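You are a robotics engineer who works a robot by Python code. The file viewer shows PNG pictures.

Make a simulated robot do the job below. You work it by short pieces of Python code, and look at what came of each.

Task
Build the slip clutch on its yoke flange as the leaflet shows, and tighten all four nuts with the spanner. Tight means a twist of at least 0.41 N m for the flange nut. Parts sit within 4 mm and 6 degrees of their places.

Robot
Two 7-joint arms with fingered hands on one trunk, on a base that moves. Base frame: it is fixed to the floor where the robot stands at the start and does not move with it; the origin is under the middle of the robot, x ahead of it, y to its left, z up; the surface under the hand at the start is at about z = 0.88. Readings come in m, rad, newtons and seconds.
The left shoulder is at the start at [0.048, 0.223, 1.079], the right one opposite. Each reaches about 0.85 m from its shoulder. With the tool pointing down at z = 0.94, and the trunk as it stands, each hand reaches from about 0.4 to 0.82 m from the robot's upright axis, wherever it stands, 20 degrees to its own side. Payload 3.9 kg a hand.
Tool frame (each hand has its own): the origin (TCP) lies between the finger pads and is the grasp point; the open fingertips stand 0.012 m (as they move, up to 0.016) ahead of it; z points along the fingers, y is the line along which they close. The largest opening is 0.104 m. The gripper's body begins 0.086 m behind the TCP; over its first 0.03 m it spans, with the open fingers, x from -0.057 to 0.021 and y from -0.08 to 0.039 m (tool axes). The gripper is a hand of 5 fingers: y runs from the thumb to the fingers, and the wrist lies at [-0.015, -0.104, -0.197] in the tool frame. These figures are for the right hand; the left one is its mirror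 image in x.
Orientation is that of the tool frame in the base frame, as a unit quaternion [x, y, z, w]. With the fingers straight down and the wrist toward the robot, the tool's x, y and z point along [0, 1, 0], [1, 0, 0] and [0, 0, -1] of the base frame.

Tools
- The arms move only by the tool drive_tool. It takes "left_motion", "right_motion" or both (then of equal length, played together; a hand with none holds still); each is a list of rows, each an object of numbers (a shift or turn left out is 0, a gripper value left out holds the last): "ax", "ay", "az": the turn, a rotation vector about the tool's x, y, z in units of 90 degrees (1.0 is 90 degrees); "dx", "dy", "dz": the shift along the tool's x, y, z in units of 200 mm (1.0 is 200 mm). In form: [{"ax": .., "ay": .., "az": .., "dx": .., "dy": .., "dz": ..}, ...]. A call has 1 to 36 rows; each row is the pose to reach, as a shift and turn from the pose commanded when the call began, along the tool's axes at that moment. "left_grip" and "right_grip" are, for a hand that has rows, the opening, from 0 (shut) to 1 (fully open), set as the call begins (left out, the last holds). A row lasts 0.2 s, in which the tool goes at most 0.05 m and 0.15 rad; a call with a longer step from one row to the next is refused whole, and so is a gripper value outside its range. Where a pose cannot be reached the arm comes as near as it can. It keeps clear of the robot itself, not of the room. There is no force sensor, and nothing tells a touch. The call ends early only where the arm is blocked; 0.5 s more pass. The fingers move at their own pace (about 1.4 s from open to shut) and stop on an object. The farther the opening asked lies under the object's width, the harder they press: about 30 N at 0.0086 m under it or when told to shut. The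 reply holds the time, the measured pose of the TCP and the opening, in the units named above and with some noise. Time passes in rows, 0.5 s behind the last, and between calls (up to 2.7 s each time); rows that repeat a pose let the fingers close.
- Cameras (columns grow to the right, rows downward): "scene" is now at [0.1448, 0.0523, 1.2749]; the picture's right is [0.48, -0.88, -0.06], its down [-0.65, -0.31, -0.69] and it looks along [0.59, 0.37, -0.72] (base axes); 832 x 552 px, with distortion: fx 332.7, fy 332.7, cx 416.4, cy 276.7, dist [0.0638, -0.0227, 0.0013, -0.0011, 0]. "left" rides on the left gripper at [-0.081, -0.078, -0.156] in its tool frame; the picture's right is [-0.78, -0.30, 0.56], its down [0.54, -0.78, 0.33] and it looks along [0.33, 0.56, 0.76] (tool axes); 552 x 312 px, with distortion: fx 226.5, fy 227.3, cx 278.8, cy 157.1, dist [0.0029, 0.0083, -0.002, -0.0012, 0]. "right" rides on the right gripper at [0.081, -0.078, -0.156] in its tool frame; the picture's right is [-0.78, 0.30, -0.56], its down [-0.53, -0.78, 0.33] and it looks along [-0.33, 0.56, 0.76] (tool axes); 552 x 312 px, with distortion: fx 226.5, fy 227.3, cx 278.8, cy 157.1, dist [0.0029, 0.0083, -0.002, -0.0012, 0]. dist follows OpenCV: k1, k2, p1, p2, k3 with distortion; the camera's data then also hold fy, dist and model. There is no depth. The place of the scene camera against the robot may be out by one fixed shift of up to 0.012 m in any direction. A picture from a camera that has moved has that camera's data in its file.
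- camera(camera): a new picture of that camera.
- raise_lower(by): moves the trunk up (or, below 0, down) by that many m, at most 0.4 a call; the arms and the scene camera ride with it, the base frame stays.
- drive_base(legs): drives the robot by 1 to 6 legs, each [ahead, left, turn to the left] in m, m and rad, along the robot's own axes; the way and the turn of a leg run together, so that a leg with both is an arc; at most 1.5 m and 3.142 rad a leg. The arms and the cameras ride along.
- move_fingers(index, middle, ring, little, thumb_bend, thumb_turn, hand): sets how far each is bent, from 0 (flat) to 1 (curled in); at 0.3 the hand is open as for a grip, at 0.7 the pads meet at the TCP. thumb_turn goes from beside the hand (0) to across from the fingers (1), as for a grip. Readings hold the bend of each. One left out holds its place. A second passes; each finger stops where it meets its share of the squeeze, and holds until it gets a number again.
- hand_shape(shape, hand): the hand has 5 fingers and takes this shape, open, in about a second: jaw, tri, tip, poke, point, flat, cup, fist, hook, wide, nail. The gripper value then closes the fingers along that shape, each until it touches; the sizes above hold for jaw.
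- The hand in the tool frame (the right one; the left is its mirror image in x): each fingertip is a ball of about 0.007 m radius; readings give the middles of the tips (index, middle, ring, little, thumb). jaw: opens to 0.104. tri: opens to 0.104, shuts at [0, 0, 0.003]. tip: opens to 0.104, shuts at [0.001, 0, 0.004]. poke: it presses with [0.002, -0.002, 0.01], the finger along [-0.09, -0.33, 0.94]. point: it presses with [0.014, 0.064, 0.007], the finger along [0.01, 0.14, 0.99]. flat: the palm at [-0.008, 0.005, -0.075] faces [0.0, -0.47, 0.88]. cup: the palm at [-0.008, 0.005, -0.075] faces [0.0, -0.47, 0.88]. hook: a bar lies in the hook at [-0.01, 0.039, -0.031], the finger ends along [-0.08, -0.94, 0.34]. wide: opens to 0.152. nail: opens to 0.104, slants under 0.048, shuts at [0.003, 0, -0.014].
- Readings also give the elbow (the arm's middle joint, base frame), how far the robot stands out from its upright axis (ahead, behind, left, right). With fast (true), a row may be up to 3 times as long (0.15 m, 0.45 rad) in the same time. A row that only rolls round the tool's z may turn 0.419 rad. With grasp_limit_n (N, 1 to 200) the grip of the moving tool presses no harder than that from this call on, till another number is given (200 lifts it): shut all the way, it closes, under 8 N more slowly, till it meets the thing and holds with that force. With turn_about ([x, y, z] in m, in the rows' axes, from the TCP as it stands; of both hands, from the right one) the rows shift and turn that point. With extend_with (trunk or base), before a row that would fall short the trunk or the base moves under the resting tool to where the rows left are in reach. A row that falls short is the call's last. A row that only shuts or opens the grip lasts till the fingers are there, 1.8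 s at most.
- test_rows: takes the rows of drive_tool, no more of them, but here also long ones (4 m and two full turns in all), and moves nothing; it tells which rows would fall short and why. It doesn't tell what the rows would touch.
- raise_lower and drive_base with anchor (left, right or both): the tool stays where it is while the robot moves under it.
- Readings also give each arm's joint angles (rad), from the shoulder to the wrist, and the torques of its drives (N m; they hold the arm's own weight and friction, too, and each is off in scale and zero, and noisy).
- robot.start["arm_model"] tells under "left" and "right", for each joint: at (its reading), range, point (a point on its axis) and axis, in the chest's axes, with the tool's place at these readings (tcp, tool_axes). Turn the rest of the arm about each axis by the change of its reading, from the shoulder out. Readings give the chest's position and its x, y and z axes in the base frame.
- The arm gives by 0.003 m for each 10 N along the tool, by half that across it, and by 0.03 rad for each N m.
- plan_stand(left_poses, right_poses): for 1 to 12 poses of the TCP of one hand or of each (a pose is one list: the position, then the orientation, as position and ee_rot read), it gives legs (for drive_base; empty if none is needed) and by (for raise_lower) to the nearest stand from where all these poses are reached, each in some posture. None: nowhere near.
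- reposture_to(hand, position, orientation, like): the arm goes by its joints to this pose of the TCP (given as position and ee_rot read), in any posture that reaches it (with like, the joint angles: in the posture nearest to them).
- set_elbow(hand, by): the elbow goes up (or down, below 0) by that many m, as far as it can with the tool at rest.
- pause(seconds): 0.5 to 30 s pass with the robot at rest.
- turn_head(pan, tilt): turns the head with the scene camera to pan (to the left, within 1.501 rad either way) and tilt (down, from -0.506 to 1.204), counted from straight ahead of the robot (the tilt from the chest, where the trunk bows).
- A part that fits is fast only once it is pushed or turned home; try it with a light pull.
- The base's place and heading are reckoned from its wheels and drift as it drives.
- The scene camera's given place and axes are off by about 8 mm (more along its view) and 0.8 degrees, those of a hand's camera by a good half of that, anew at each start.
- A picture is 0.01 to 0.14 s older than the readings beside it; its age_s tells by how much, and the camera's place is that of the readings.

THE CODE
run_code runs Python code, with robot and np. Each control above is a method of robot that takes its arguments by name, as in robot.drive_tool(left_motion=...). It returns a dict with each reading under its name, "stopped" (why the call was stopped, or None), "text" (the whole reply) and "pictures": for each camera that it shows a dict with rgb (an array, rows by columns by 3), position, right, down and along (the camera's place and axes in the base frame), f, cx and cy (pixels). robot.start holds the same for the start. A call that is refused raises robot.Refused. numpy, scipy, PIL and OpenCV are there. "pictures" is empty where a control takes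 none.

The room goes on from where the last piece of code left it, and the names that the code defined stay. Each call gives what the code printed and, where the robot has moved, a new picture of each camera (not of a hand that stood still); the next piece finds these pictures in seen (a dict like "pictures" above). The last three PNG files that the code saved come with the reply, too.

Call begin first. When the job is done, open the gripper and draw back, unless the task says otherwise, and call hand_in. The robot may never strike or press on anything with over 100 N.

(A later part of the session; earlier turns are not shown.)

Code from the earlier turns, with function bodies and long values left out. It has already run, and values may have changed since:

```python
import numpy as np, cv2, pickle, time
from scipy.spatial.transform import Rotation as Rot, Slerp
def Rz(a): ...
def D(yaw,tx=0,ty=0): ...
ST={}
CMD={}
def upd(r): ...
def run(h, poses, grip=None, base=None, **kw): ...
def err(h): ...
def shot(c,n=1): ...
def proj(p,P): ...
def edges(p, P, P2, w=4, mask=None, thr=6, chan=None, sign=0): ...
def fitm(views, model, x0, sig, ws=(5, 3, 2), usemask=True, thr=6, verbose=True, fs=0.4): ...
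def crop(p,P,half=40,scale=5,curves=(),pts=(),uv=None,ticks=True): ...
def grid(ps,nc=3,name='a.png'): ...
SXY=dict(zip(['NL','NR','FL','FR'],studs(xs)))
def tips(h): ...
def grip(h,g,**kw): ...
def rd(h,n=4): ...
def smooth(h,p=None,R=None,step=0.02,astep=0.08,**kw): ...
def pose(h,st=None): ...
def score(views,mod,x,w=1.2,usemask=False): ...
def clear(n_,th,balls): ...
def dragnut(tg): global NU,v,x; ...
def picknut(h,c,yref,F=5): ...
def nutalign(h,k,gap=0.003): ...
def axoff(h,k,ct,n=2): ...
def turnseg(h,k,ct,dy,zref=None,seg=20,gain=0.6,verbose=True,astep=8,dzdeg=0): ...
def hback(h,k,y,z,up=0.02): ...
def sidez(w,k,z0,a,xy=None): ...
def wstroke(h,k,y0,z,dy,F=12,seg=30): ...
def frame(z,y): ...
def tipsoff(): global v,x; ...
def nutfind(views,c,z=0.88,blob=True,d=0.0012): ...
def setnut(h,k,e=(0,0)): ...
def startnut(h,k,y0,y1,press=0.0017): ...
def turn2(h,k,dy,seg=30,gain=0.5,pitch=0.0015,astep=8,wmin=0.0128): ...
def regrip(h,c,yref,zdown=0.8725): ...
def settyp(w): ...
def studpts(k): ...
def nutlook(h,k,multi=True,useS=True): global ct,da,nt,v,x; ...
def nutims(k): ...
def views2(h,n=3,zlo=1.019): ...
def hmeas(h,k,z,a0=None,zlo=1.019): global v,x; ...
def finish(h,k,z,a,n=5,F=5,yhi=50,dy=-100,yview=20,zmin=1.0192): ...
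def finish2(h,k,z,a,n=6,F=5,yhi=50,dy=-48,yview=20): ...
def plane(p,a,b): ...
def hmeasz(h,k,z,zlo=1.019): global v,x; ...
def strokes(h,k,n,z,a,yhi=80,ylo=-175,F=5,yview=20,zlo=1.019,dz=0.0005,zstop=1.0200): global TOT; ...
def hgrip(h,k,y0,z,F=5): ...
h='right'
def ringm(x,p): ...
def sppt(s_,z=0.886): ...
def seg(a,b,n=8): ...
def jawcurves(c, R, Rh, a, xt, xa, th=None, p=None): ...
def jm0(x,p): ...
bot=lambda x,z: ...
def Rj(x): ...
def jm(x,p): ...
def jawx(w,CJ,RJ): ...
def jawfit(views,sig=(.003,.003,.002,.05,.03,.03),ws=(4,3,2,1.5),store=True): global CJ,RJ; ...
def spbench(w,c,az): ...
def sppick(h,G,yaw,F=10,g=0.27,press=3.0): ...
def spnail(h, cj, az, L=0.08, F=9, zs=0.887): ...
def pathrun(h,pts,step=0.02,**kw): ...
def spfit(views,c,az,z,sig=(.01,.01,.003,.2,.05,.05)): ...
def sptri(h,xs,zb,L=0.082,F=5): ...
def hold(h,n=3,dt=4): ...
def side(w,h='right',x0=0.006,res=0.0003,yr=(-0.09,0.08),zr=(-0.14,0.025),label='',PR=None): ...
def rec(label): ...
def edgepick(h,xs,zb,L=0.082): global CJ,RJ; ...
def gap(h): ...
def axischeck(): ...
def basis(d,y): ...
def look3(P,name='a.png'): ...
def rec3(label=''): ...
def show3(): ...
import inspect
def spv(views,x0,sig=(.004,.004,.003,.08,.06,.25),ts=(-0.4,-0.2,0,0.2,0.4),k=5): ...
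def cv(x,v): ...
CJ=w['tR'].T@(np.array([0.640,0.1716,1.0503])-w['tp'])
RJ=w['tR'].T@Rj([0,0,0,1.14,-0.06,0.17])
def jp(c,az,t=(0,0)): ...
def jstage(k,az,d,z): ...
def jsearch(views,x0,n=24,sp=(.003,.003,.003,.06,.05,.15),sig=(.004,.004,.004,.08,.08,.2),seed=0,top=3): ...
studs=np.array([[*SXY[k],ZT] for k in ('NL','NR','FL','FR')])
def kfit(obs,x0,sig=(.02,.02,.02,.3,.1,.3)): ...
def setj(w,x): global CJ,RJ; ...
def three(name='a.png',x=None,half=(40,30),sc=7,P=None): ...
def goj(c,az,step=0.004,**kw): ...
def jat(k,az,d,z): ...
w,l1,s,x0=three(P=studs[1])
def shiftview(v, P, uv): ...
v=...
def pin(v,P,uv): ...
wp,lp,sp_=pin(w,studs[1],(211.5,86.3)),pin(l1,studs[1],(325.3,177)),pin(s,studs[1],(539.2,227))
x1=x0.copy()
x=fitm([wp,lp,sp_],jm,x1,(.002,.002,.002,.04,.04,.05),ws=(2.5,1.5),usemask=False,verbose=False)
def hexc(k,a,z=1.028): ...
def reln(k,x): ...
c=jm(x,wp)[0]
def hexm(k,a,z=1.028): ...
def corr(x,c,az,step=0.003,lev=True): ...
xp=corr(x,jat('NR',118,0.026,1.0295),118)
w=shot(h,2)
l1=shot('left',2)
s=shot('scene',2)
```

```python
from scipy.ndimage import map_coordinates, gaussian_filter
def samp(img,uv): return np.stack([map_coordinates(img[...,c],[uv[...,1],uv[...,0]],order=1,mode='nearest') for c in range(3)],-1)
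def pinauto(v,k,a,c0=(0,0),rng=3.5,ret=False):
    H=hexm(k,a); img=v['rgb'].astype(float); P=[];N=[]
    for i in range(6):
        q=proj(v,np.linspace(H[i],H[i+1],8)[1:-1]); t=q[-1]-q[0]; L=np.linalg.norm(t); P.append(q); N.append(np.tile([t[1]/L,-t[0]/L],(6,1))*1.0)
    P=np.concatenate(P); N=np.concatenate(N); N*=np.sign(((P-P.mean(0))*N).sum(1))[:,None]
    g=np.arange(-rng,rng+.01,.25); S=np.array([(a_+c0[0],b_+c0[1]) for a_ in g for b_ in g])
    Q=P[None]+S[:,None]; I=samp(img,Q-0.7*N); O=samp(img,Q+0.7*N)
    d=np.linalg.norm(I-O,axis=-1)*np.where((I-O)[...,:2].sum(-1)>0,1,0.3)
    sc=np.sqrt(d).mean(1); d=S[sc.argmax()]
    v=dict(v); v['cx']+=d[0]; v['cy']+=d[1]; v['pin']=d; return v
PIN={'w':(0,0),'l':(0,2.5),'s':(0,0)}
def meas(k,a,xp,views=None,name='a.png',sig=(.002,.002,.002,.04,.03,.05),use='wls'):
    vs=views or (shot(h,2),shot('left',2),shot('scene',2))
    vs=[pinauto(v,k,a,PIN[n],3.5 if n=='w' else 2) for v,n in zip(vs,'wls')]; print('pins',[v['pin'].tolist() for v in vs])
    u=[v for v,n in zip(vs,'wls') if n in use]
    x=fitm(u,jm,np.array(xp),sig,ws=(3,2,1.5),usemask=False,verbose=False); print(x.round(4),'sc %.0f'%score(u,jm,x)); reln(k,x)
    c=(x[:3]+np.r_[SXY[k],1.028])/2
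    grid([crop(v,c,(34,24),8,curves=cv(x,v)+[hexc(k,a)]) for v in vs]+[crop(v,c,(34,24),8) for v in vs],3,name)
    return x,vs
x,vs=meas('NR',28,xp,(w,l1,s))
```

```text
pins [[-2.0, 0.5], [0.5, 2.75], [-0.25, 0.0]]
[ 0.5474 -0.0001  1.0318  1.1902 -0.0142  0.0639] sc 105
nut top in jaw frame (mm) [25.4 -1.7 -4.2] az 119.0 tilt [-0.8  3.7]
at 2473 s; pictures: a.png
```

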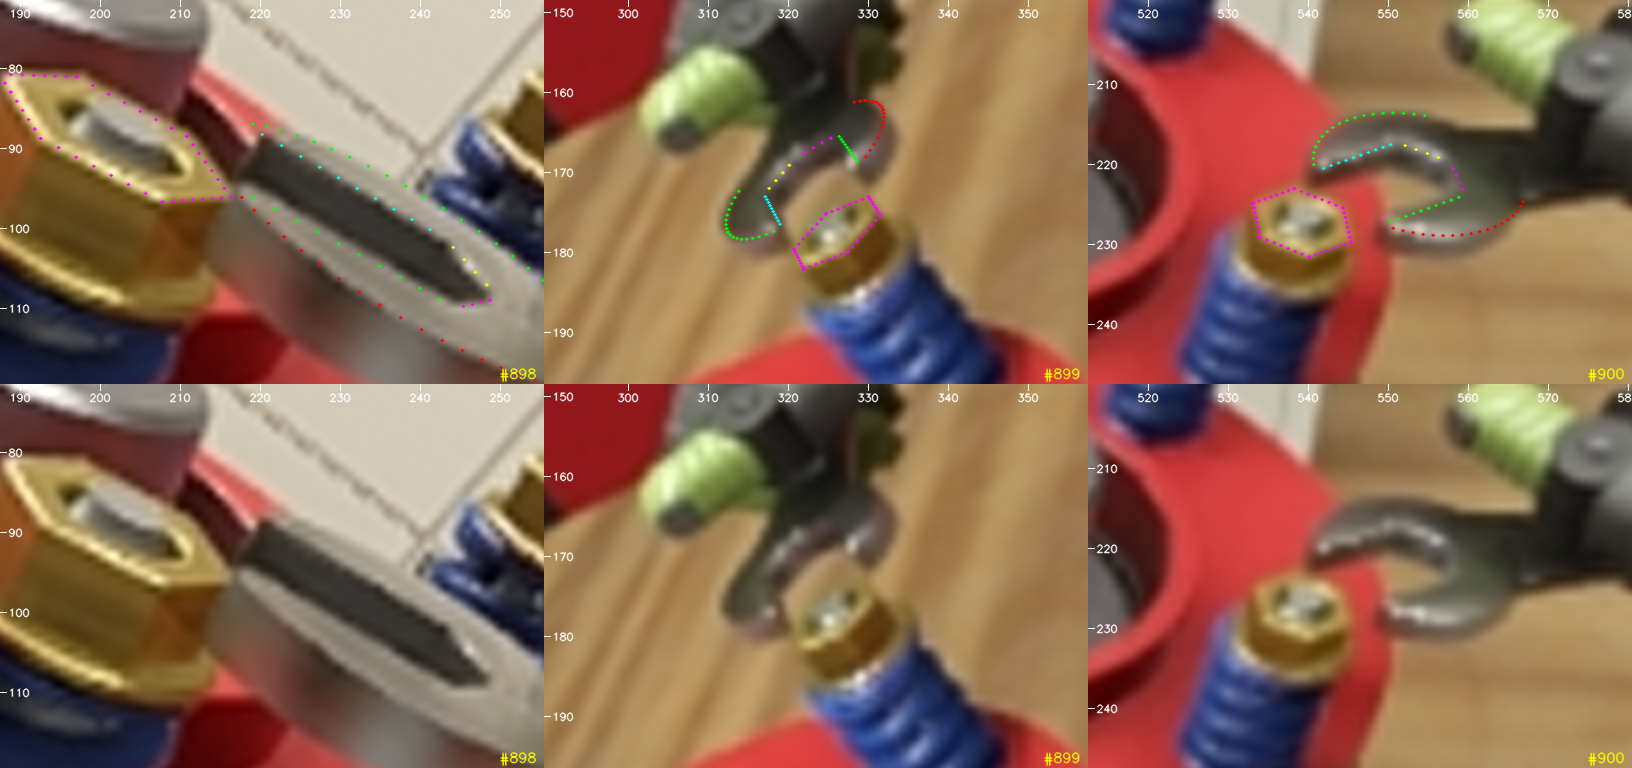

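```python
print((tips(h)*1e3).round(0).tolist(),ST['right_bend'])
def jmove(x,d,daz=0,step=0.003):
    # shift the commanded pose by d (world), turn by daz about the jaw; returns the predicted jaw pose
    p,R=pose(h); pc,Rc=CMD[h]; dR=Rz(daz)
    smooth(h,x[:3]+dR@(pc-x[:3])+d,dR@Rc,step=step,astep=0.03)
    return jpred(x,p,R)
def jpred(x,p,R):
    p2,R2=pose(h); xn=np.zeros(6); xn[:3]=p2+R2@R.T@(x[:3]-p); Rr=R2@R.T@Rj(x); az=x[3]*100
    xn[3]=(az+((np.degrees(np.arctan2(Rr[1,0],Rr[0,0]))-az+180)%360-180))/100; xn[4]=-Rr[1,2]; xn[5]=Rr[0,2]
    return xn
def servo(k,a,x,d,z=1.0298,gain=0.8,name='a.png',**kw):
    az=x[3]*100; e=jat(k,az,d,z)-x[:3]; u=np.array([np.cos(np.radians(az)),np.sin(np.radians(az)),0])
    e=u*(e@u)+(e-u*(e@u))*gain
    xp=jmove(x,e); return meas(k,a,xp,name=name,**kw)
x,vs=servo('NR',28,x,0.0245)
for i in range(3):
    d=reln('NR',x)
    if abs(d[1])<0.0006 and -0.003<d[2]<-0.0008: break
    x,vs=servo('NR',28,x,0.0245)
x,vs=servo('NR',28,x,0.019,name='b.png')
```

```text
[[7.0, 7.0, -41.0], [-9.0, 8.0, -36.0], [-26.0, 5.0, -41.0], [-44.0, 1.0, -53.0], [50.0, 48.0, -42.0]] [0.85, 0.83, 0.84, 0.86, 0.77, 0.13]
pins [[0.5, -1.75], [0.25, 2.75], [-0.25, 0.0]]
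[ 0.5468  0.0013  1.0294  1.1671 -0.0181  0.0788] sc 99
nut top in jaw frame (mm) [24.  -0.5 -1.8] az 116.7 tilt [-1.   4.5]
nut top in jaw frame (mm) [24.  -0.5 -1.8] az 116.7 tilt [-1.   4.5]
pins [[-0.25, -0.5], [0.25, 2.75], [-0.25, 0.0]]
[ 0.5453  0.0034  1.03    1.2253 -0.0152  0.1031] sc 101
nut top in jaw frame (mm) [21.1 -3.2 -2.6] az 122.5 tilt [-0.9  5.9]
at 2475 s; pictures: scene, right, a.png, b.png
```

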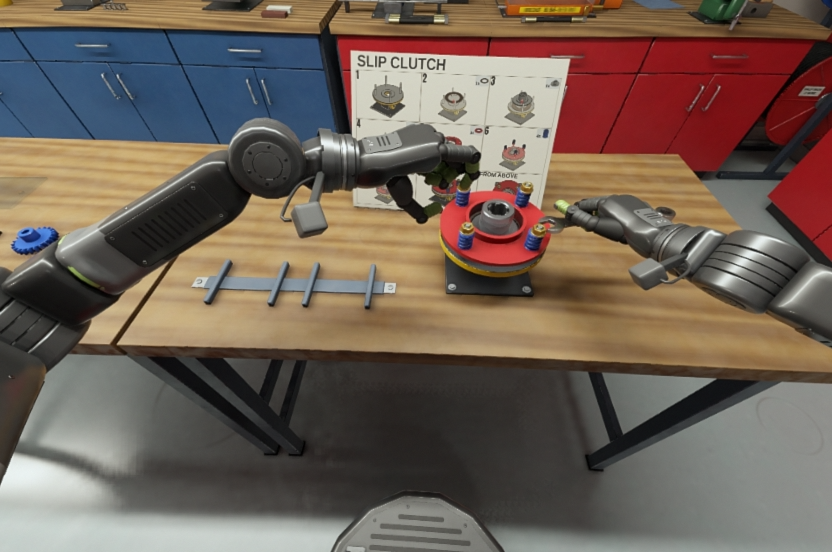

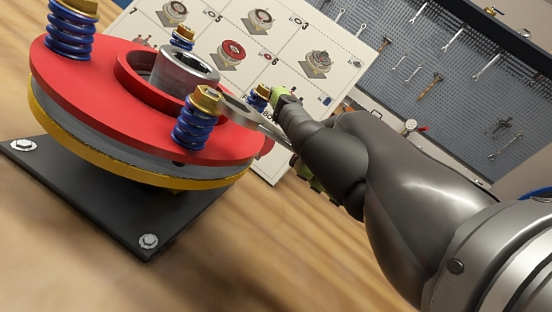

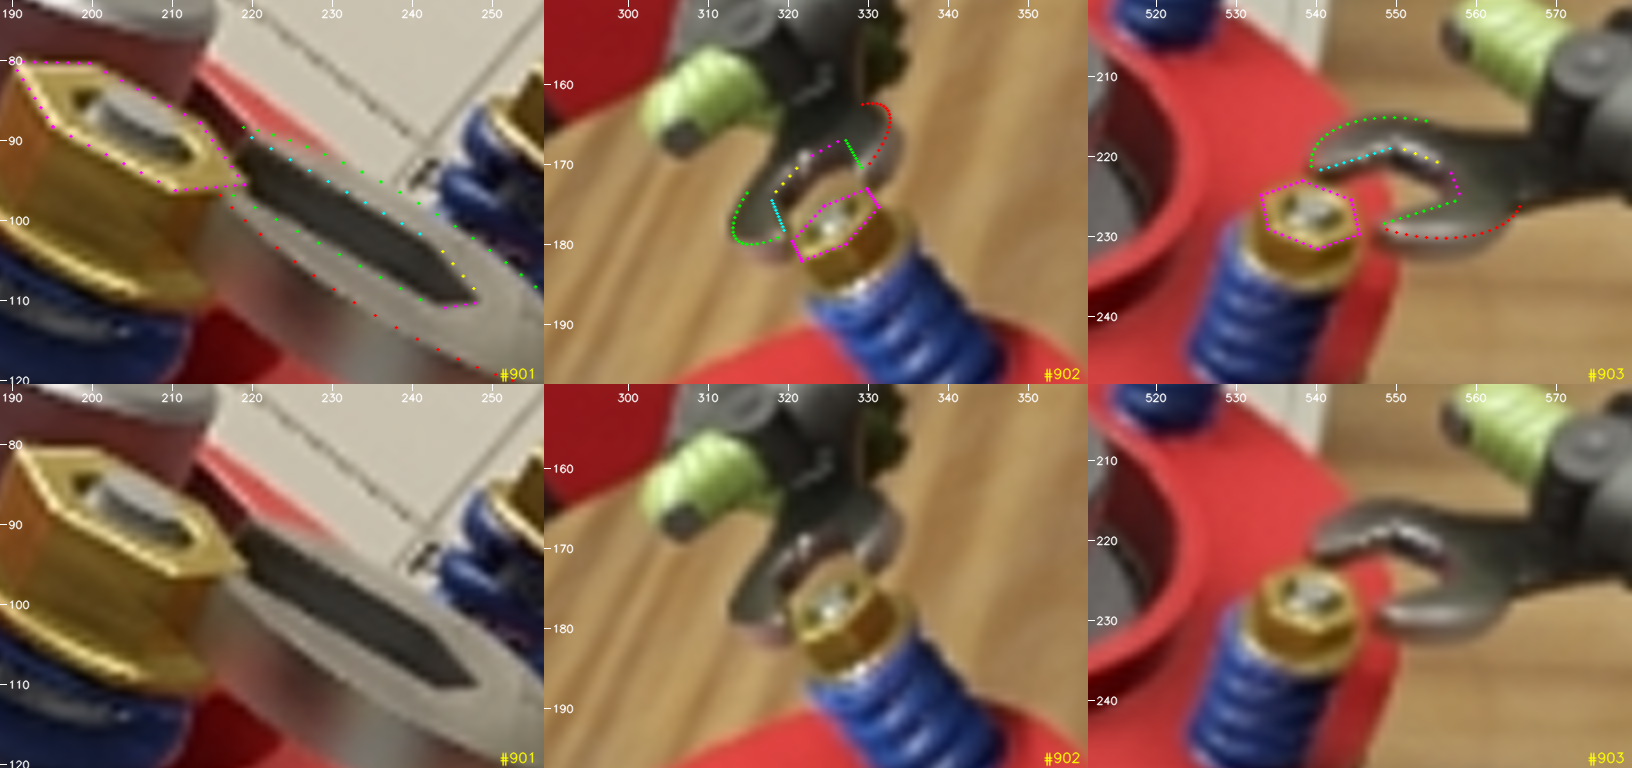

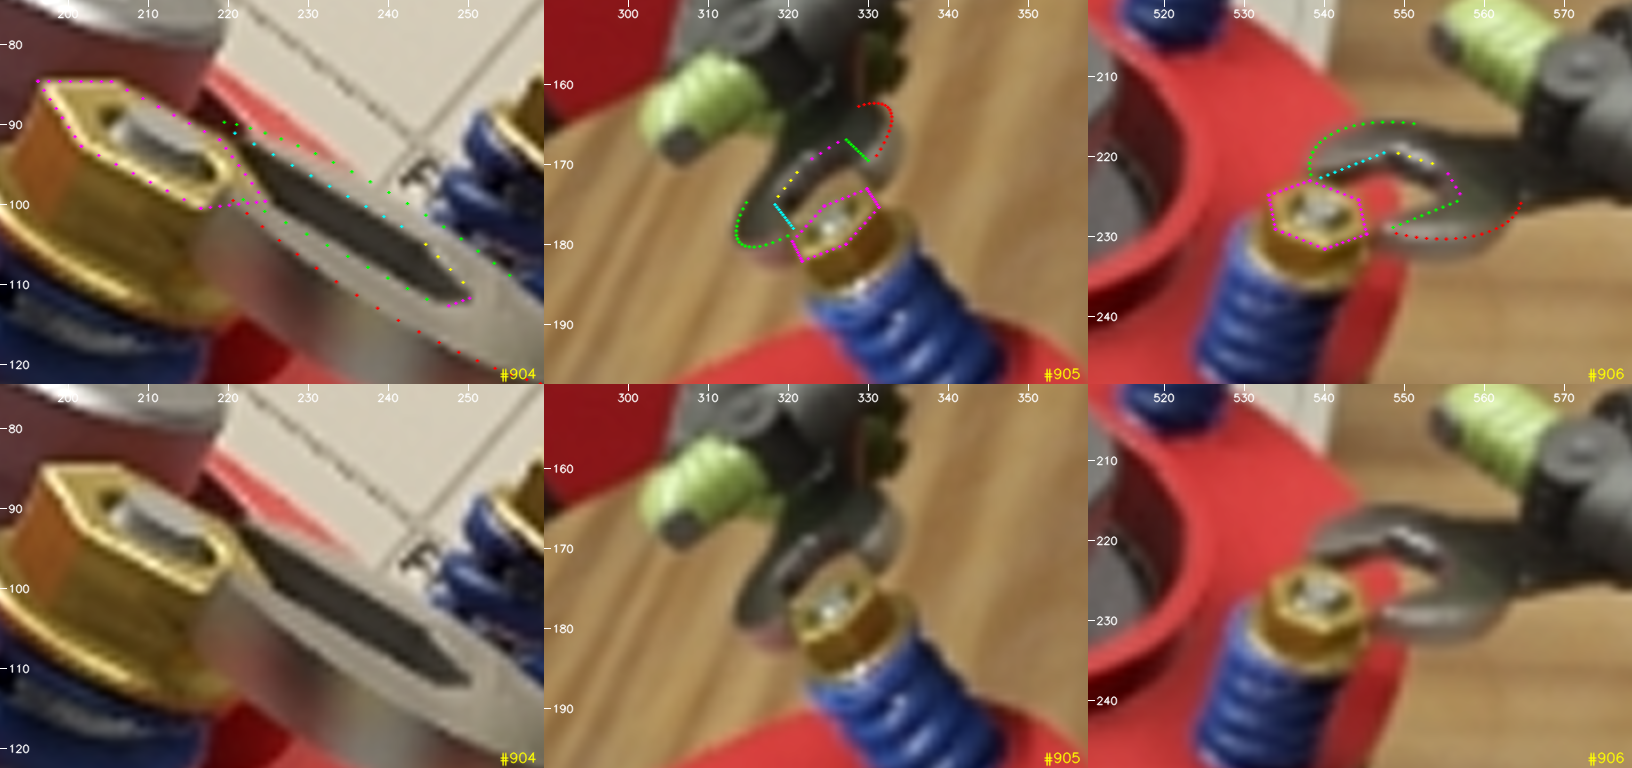

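```python
def uvec(a): return np.array([np.cos(np.radians(a)),np.sin(np.radians(a)),0])
def tiprel(k,x,az):
    m=x[:3]+0.017*uvec(x[3]*100); d=np.r_[SXY[k],1.028]-m; r=np.array([d@uvec(az),d@uvec(az+90),d[2]])*1e3; print('nut from tips (along,left,up)',r.round(1)); return r
p,R=pose(h); pc,Rc=CMD[h]
pts=[pc+0.004*uvec(28)*t+0.0028*uvec(118)*t+[0,0,-0.0005*t] for t in (0.25,0.5,0.75,1)]
pts+=[pts[-1]+0.0015*uvec(118)*t-0.0003*uvec(28)*t for t in (1,2,3,4)]
run(h,[(q,Rc) for q in pts]); print(err(h))
x1=x.copy(); x1[3]=1.19; xp=jpred(x1,p,R)
x,vs=meas('NR',28,xp); tiprel('NR',x,118)
```

```text
(array([ 1.1231, -0.1283,  1.2188]), array([ 0.1816, -0.0294,  0.1349]))
pins [[0.0, -1.75], [0.25, 2.75], [-0.25, 0.0]]
[ 0.5404  0.0114  1.031   1.1385 -0.1646  0.0525] sc 81
nut top in jaw frame (mm) [12.5 -1.2 -1.3] az 113.8 tilt [-9.4  3. ]
nut from tips (along,left,up) [-4.9 -0.6 -3. ]
at 2477 s; pictures: scene, right, a.png
```

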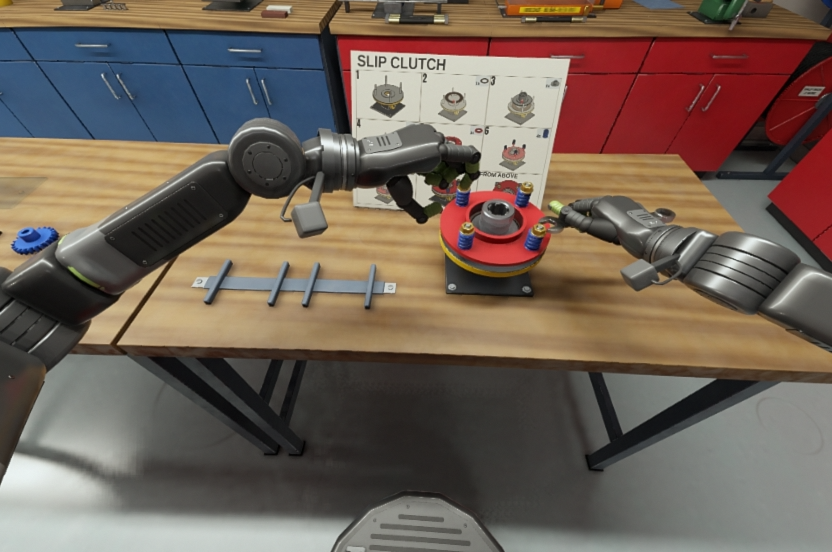

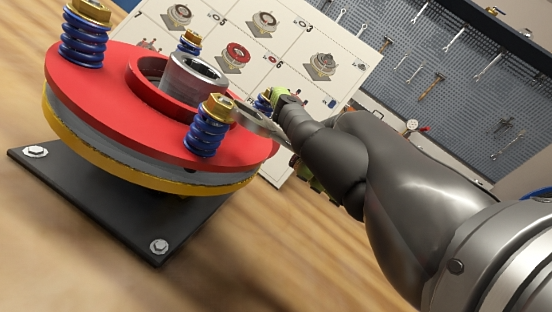

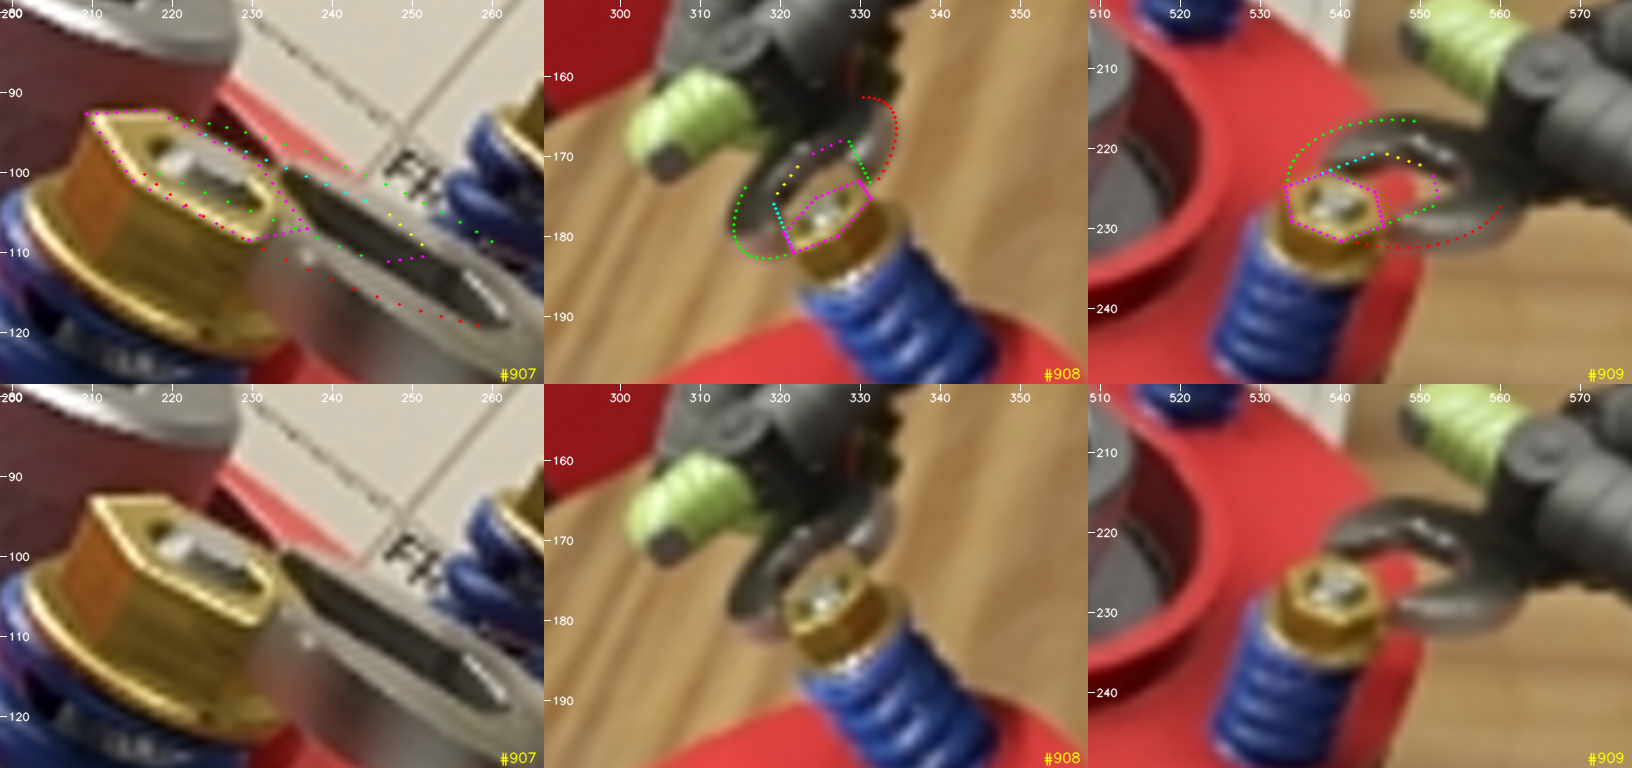

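```python
pc,Rc=CMD[h]
smooth(h,pc-0.016*uvec(118),Rc,step=0.004)
pc,Rc=CMD[h]
smooth(h,pc+[0,0,0.012],Rc,step=0.004)
smooth('left',[0.60,0.125,1.10],D(0,0,0),step=0.03); smooth('left',[0.61,0.095,1.075],D(0,0,0),step=0.02); print(err('left'))
P=jat('NR',118,0.038,1.04)
ims=[]
def rec3(label='',P=None,half=(60,45),sc=4):
    w=shot(h,2); l1=shot('left',2); s=shot('scene',2); T=rd(h,2)[0]; print(label,(T*1000).round(0).astype(int).tolist(),ST['right_bend'])
    ims.append([crop(w,None,half,sc,uv=(255,110)),crop(l1,P,half,sc),crop(s,P,half,sc)]); return w,l1,s
rec3('open',P)
grip(h,0.15,hold=3,grasp_limit_n=30); rec3('0.15',P)
grip(h,0.0,hold=4,grasp_limit_n=30); w,l1,s=rec3('0',P)
show3()
```

```text
(array([-1.8785, -0.8719,  1.2   ]), array([-0.0916, -0.0687, -0.2527]))
open [[7, 8, -40], [-9, 8, -36], [-26, 5, -41], [-44, 2, -51], [50, 48, -42]] [0.85, 0.83, 0.84, 0.86, 0.77, 0.13]
0.15 [[7, 6, -43], [-10, 6, -40], [-27, 3, -44], [-44, 1, -52], [40, 53, -43]] [0.88, 0.87, 0.87, 0.87, 0.79, 0.13]
0 [[6, 4, -47], [-10, 4, -47], [-27, 2, -49], [-44, 1, -53], [39, 53, -43]] [0.91, 0.91, 0.89, 0.87, 0.81, 0.13]
at 2491 s; pictures: scene, right, left, a.png
```

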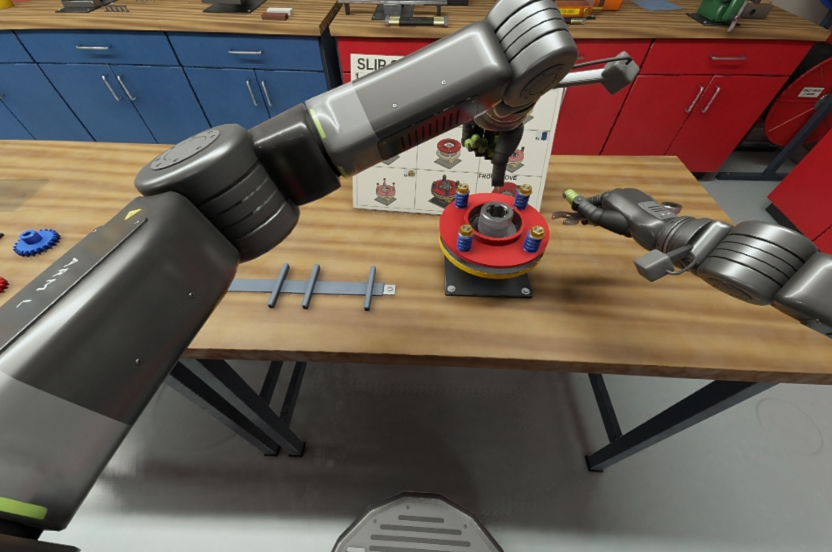

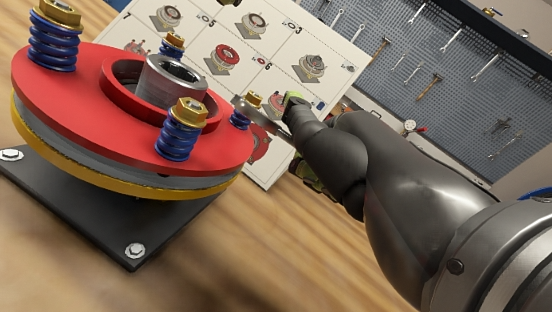

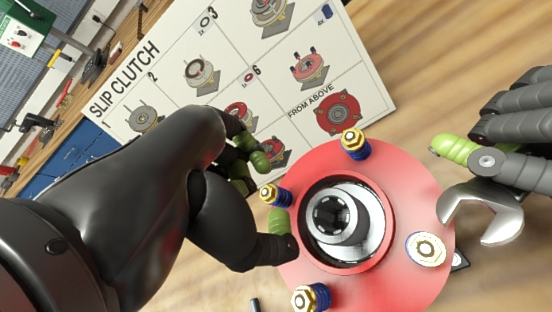

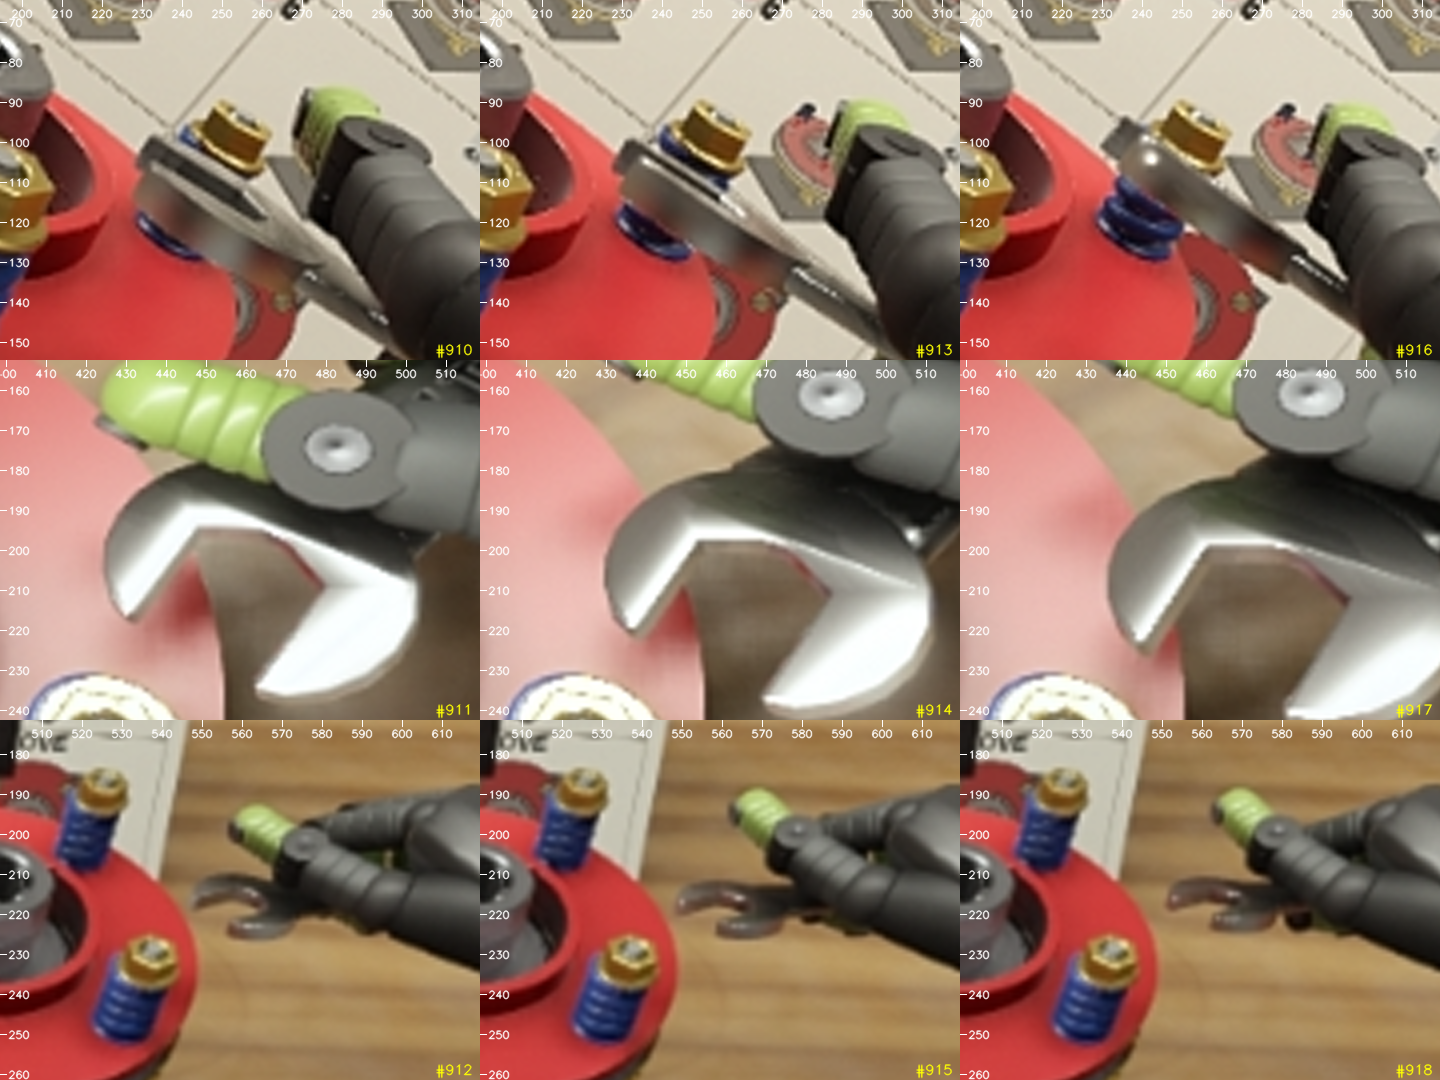

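```python
ims=[]
rec3('t0',P+[0,-0.008,0],half=(70,55),sc=3.4); upd(robot.pause(seconds=4)); rec3('t4',P+[0,-0.008,0],half=(70,55),sc=3.4); upd(robot.pause(seconds=4)); w,l1,s=rec3('t8',P+[0,-0.008,0],half=(70,55),sc=3.4)
show3()
grid([crop(w,None,(40,30),8,uv=(260,112)),crop(l1,None,(65,50),5,uv=(470,220)),crop(s,None,(40,30),8,uv=(555,222))],3,'b.png')
```

```text
t0 [[6, 4, -47], [-10, 4, -47], [-27, 2, -49], [-44, 1, -53], [39, 53, -43]] [0.91, 0.91, 0.89, 0.87, 0.81, 0.13]
t4 [[7, 0, -64], [-11, -2, -67], [-27, -4, -67], [-43, 1, -63], [50, 49, -42]] [1.0, 1.0, 1.0, 0.95, 0.76, 0.13]
t8 [[9, -1, -66], [-10, -3, -68], [-28, -5, -71], [-45, -2, -69], [50, 49, -42]] [1.0, 1.0, 1.0, 1.0, 0.76, 0.12]
at 2499 s; pictures: scene, right, a.png, b.png
```

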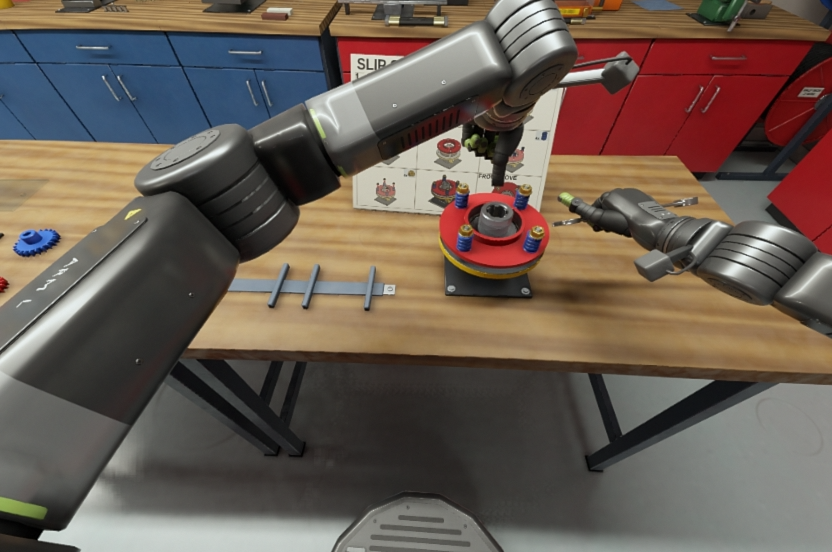

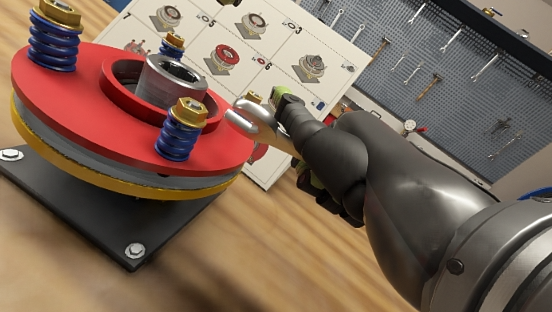

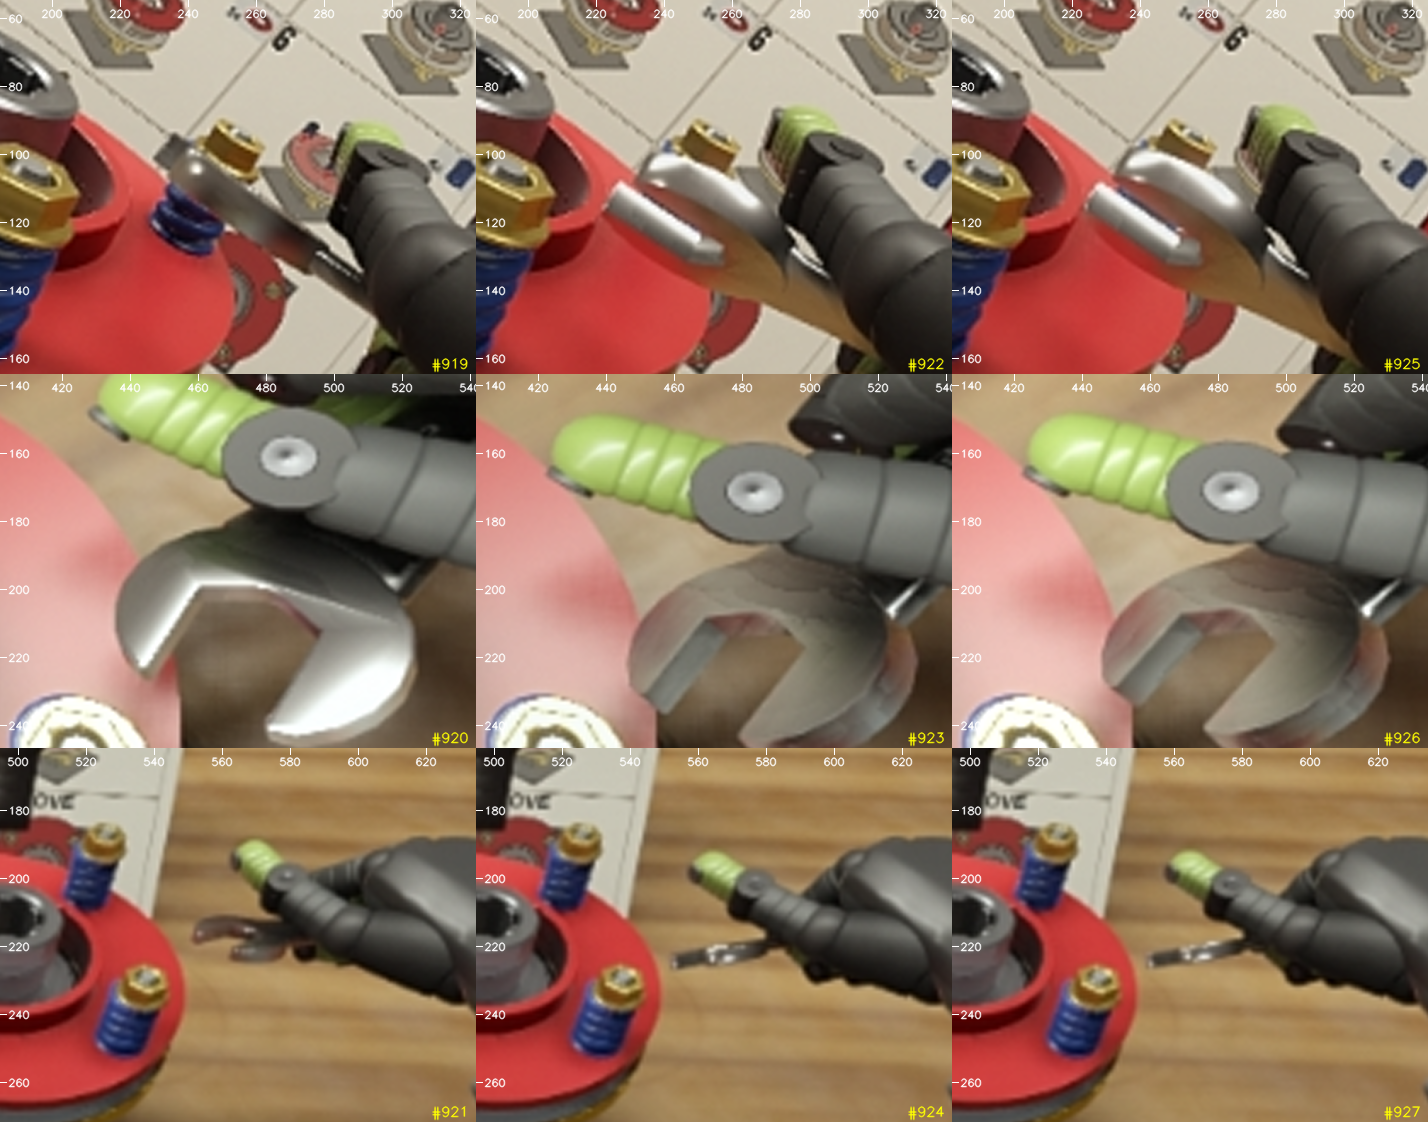

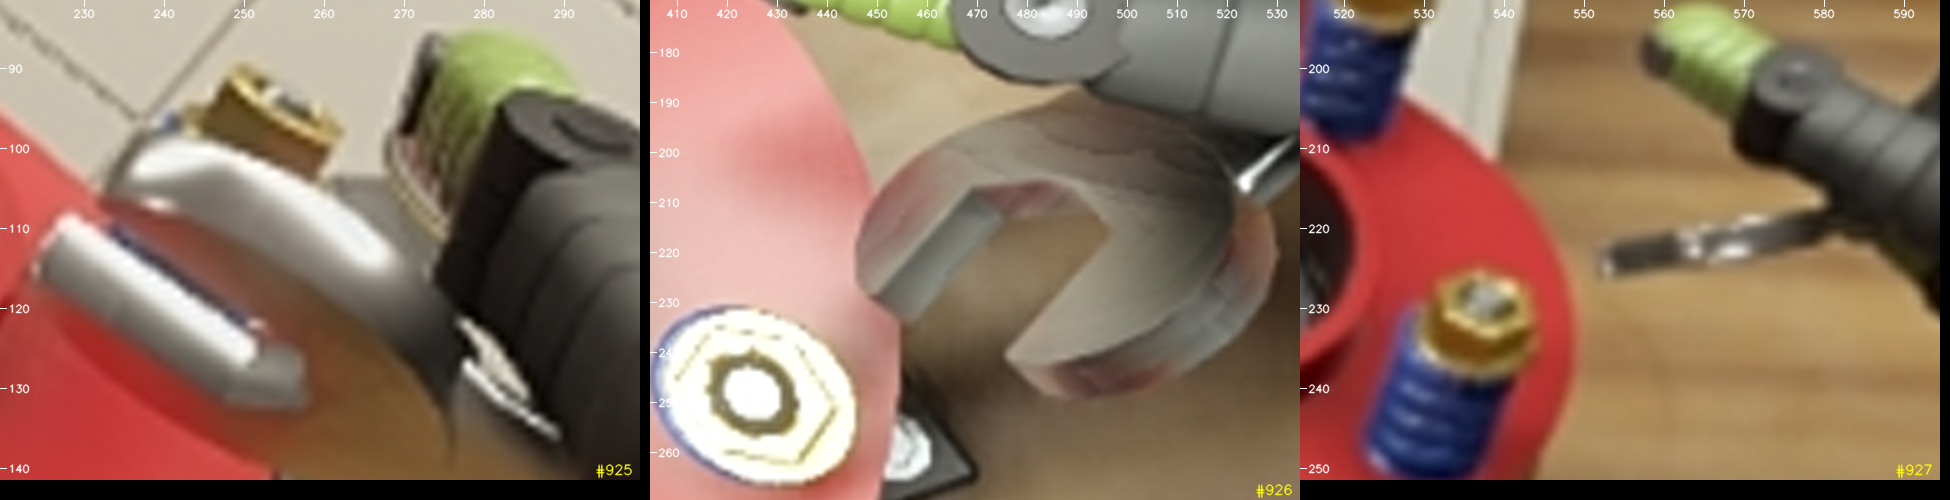

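```python
ims=[]
pc,Rc=CMD[h]
smooth(h,pc+[0,0,0.012],Rc,step=0.004)
P=jat('NR',118,0.045,1.05)
grip(h,0.25,hold=6,grasp_limit_n=30); rec3('0.25',P,half=(70,55),sc=3.4)
def Rhand(yaw,roll,pitch):
    # cradle orientation: pitch = index side up, roll = wrist down
    return Rz(yaw)@Rot.from_rotvec([np.radians(pitch),0,0]).as_matrix()@Rot.from_rotvec([0,-np.radians(roll),0]).as_matrix()@D(0,0,0)
print(Rc.round(3)); print(Rhand(16,28,9).round(3))
pc,Rc=CMD[h]; piv=np.array([0.06,0.028,-0.036]); Rn=Rhand(16,14,10)
smooth(h,pc+Rc@piv-Rn@piv,Rn,step=0.01,astep=0.03); rec3('roll14',P,half=(70,55),sc=3.4)
grip(h,0.42,hold=4,grasp_limit_n=30); 
pc,Rc=CMD[h]; Rn=Rhand(16,3,10)
smooth(h,pc+Rc@piv-Rn@piv,Rn,step=0.01,astep=0.03); w,l1,s=rec3('roll3',P,half=(70,55),sc=3.4)
show3(); print(err(h))
```

```text
0.25 [[7, 4, -44], [-9, 6, -40], [-27, 4, -46], [-45, 0, -56], [49, 49, -42]] [0.89, 0.86, 0.87, 0.89, 0.74, 0.13]
[[-0.358  0.825  0.436]
 [ 0.925  0.252  0.283]
 [ 0.123  0.505 -0.854]]
[[-0.272  0.869  0.413]
 [ 0.949  0.173  0.262]
 [ 0.156  0.464 -0.872]]
roll14 [[7, 6, -44], [-9, 6, -40], [-27, 4, -46], [-44, 0, -54], [49, 49, -42]] [0.88, 0.86, 0.87, 0.88, 0.74, 0.13]
roll3 [[7, 10, -36], [-10, 10, -32], [-27, 6, -37], [-45, 2, -49], [49, 49, -42]] [0.83, 0.81, 0.82, 0.84, 0.74, 0.13]
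(array([ 0.7124,  0.8305, -0.6167]), array([ 0.3539, -0.0075,  0.2385]))
at 2511 s; pictures: scene, right, a.png
```

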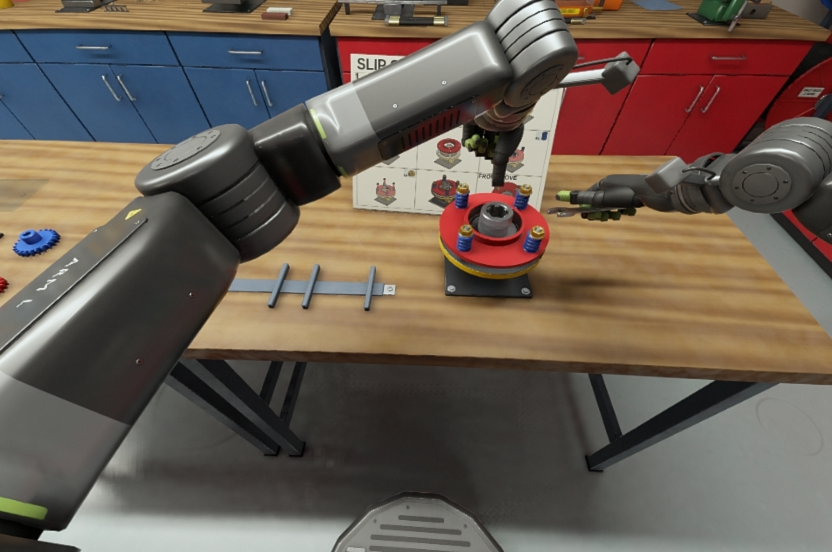

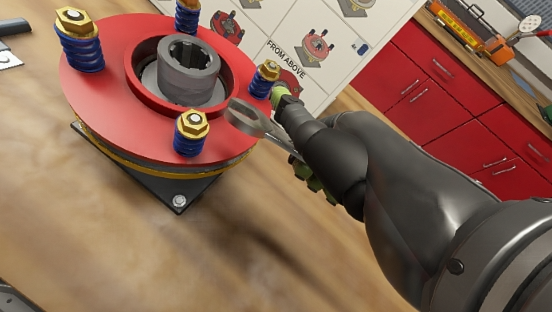

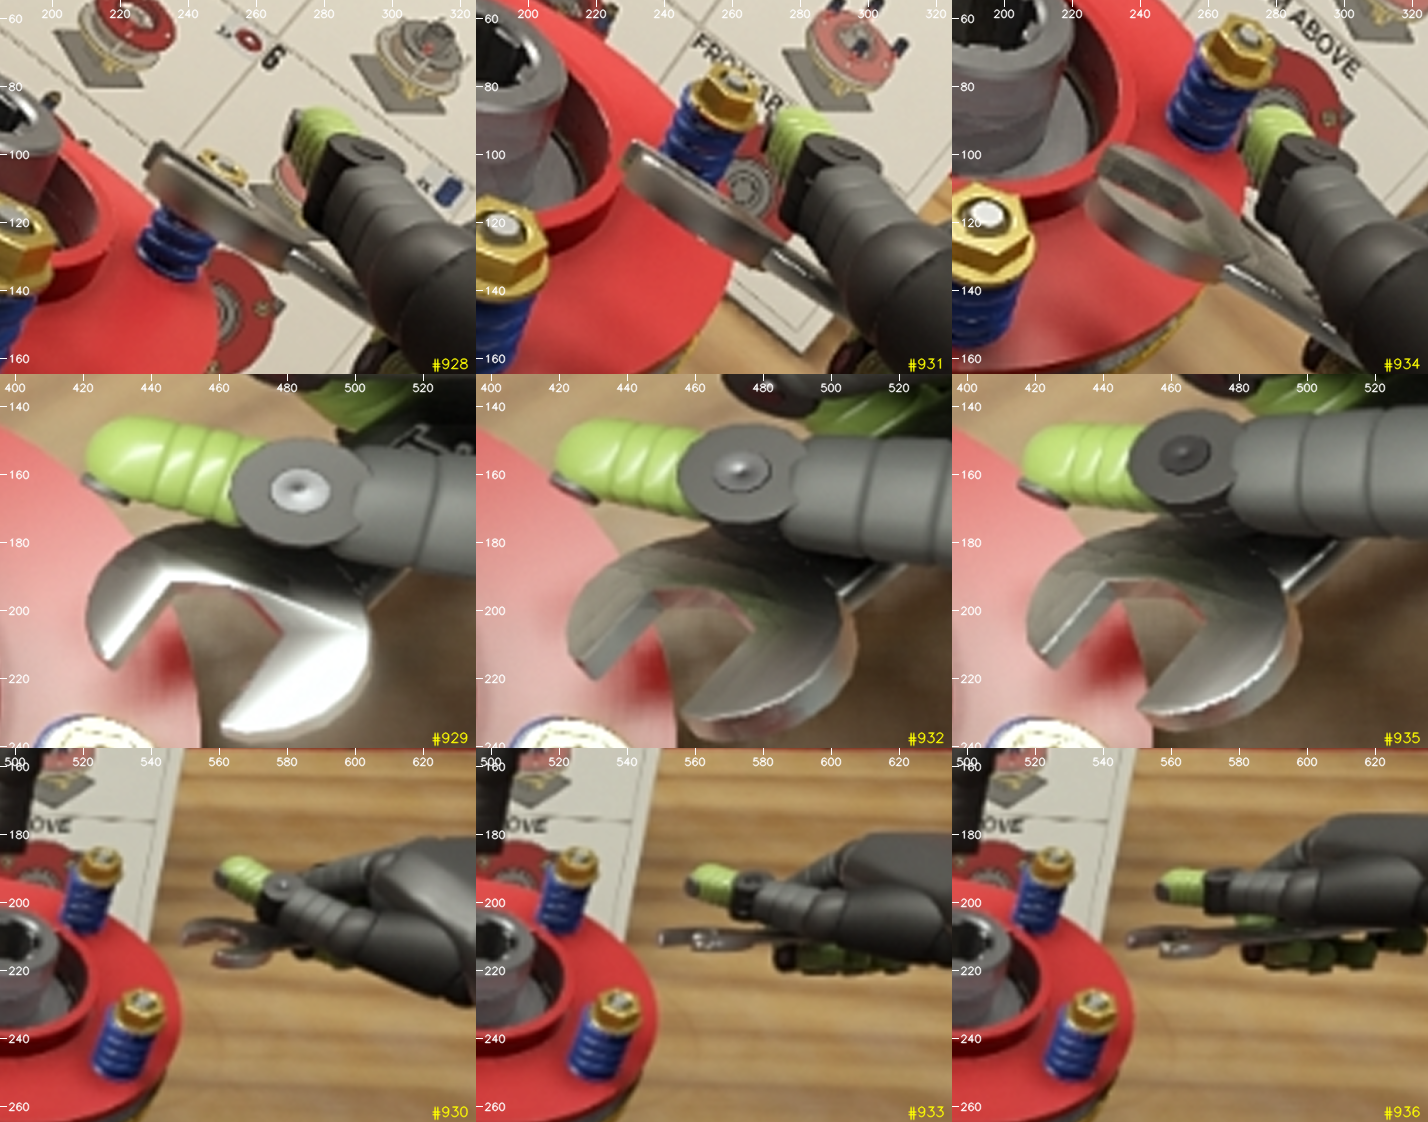

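```python
obs=[(l1,(17,-9.4,0),(425,213)),(l1,(17,9.4,0),(455,228)),(l1,(-2.9,-9.4,0),(442,191)),(l1,(-7,0,0),(463,191)),(l1,(-2.9,9.4,0),(474,204)),
 (w,(17,-9.4,0),(231,97)),(w,(17,9.4,0),(228,108)),(w,(-2.9,9.4,0),(255,119)),(s,(17,-9.4,-3.5),(548,211)),(s,(17,9.4,-3.5),(557,213))]
x=kfit(obs,np.array([0.555,-0.01,1.05,1.18,0,0.35]))
x2=fitm([w,l1,s],jm,x,(.0015,.0015,.0015,.04,.04,.06),ws=(2.5,1.5),usemask=False,verbose=False); print(x2.round(4),score([w,l1,s],jm,x2))
setj(w,x2)
hd=RJ@Rz(-199+0)@np.array([1,0,0.]); print('handle dir in tool',hd.round(3))
for L in (50,65,80,95,110): print(L,((CJ+RJ@[0,0,-0.0035]+hd*L/1e3)*1e3).round(1))
grid([crop(v,x2[:3],hh,sc,curves=cv(x2,v)) for v,hh,sc in ((w,(40,30),7),(l1,(56,42),5),(s,(40,30),7))],3)
```

```text
[ 0.5529 -0.0073  1.0552  1.1752 -0.0545  0.5001] [-1.   0.  -0.2 -0.5  1.  -1.4 -0.4 -1.2  2.2 -3.2 -3.4 -1.  -1.6 -2.1 -1.8  2.3 -0.1  0.8  0.5  0.7]
[ 0.5525 -0.0069  1.056   1.1418 -0.086   0.4707] 85.02963839173289
CJ [ 62.3  22.8 -39.1] n [ 0.113  0.505 -0.856] az-yaw 98.5
handle dir in tool [-0.959 -0.17  -0.227]
50 [ 13.9  12.5 -47.4]
65 [ -0.5   9.9 -50.8]
80 [-14.8   7.4 -54.2]
95 [-29.2   4.8 -57.6]
110 [-43.6   2.3 -61. ]
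at 2511 s; pictures: a.png
```

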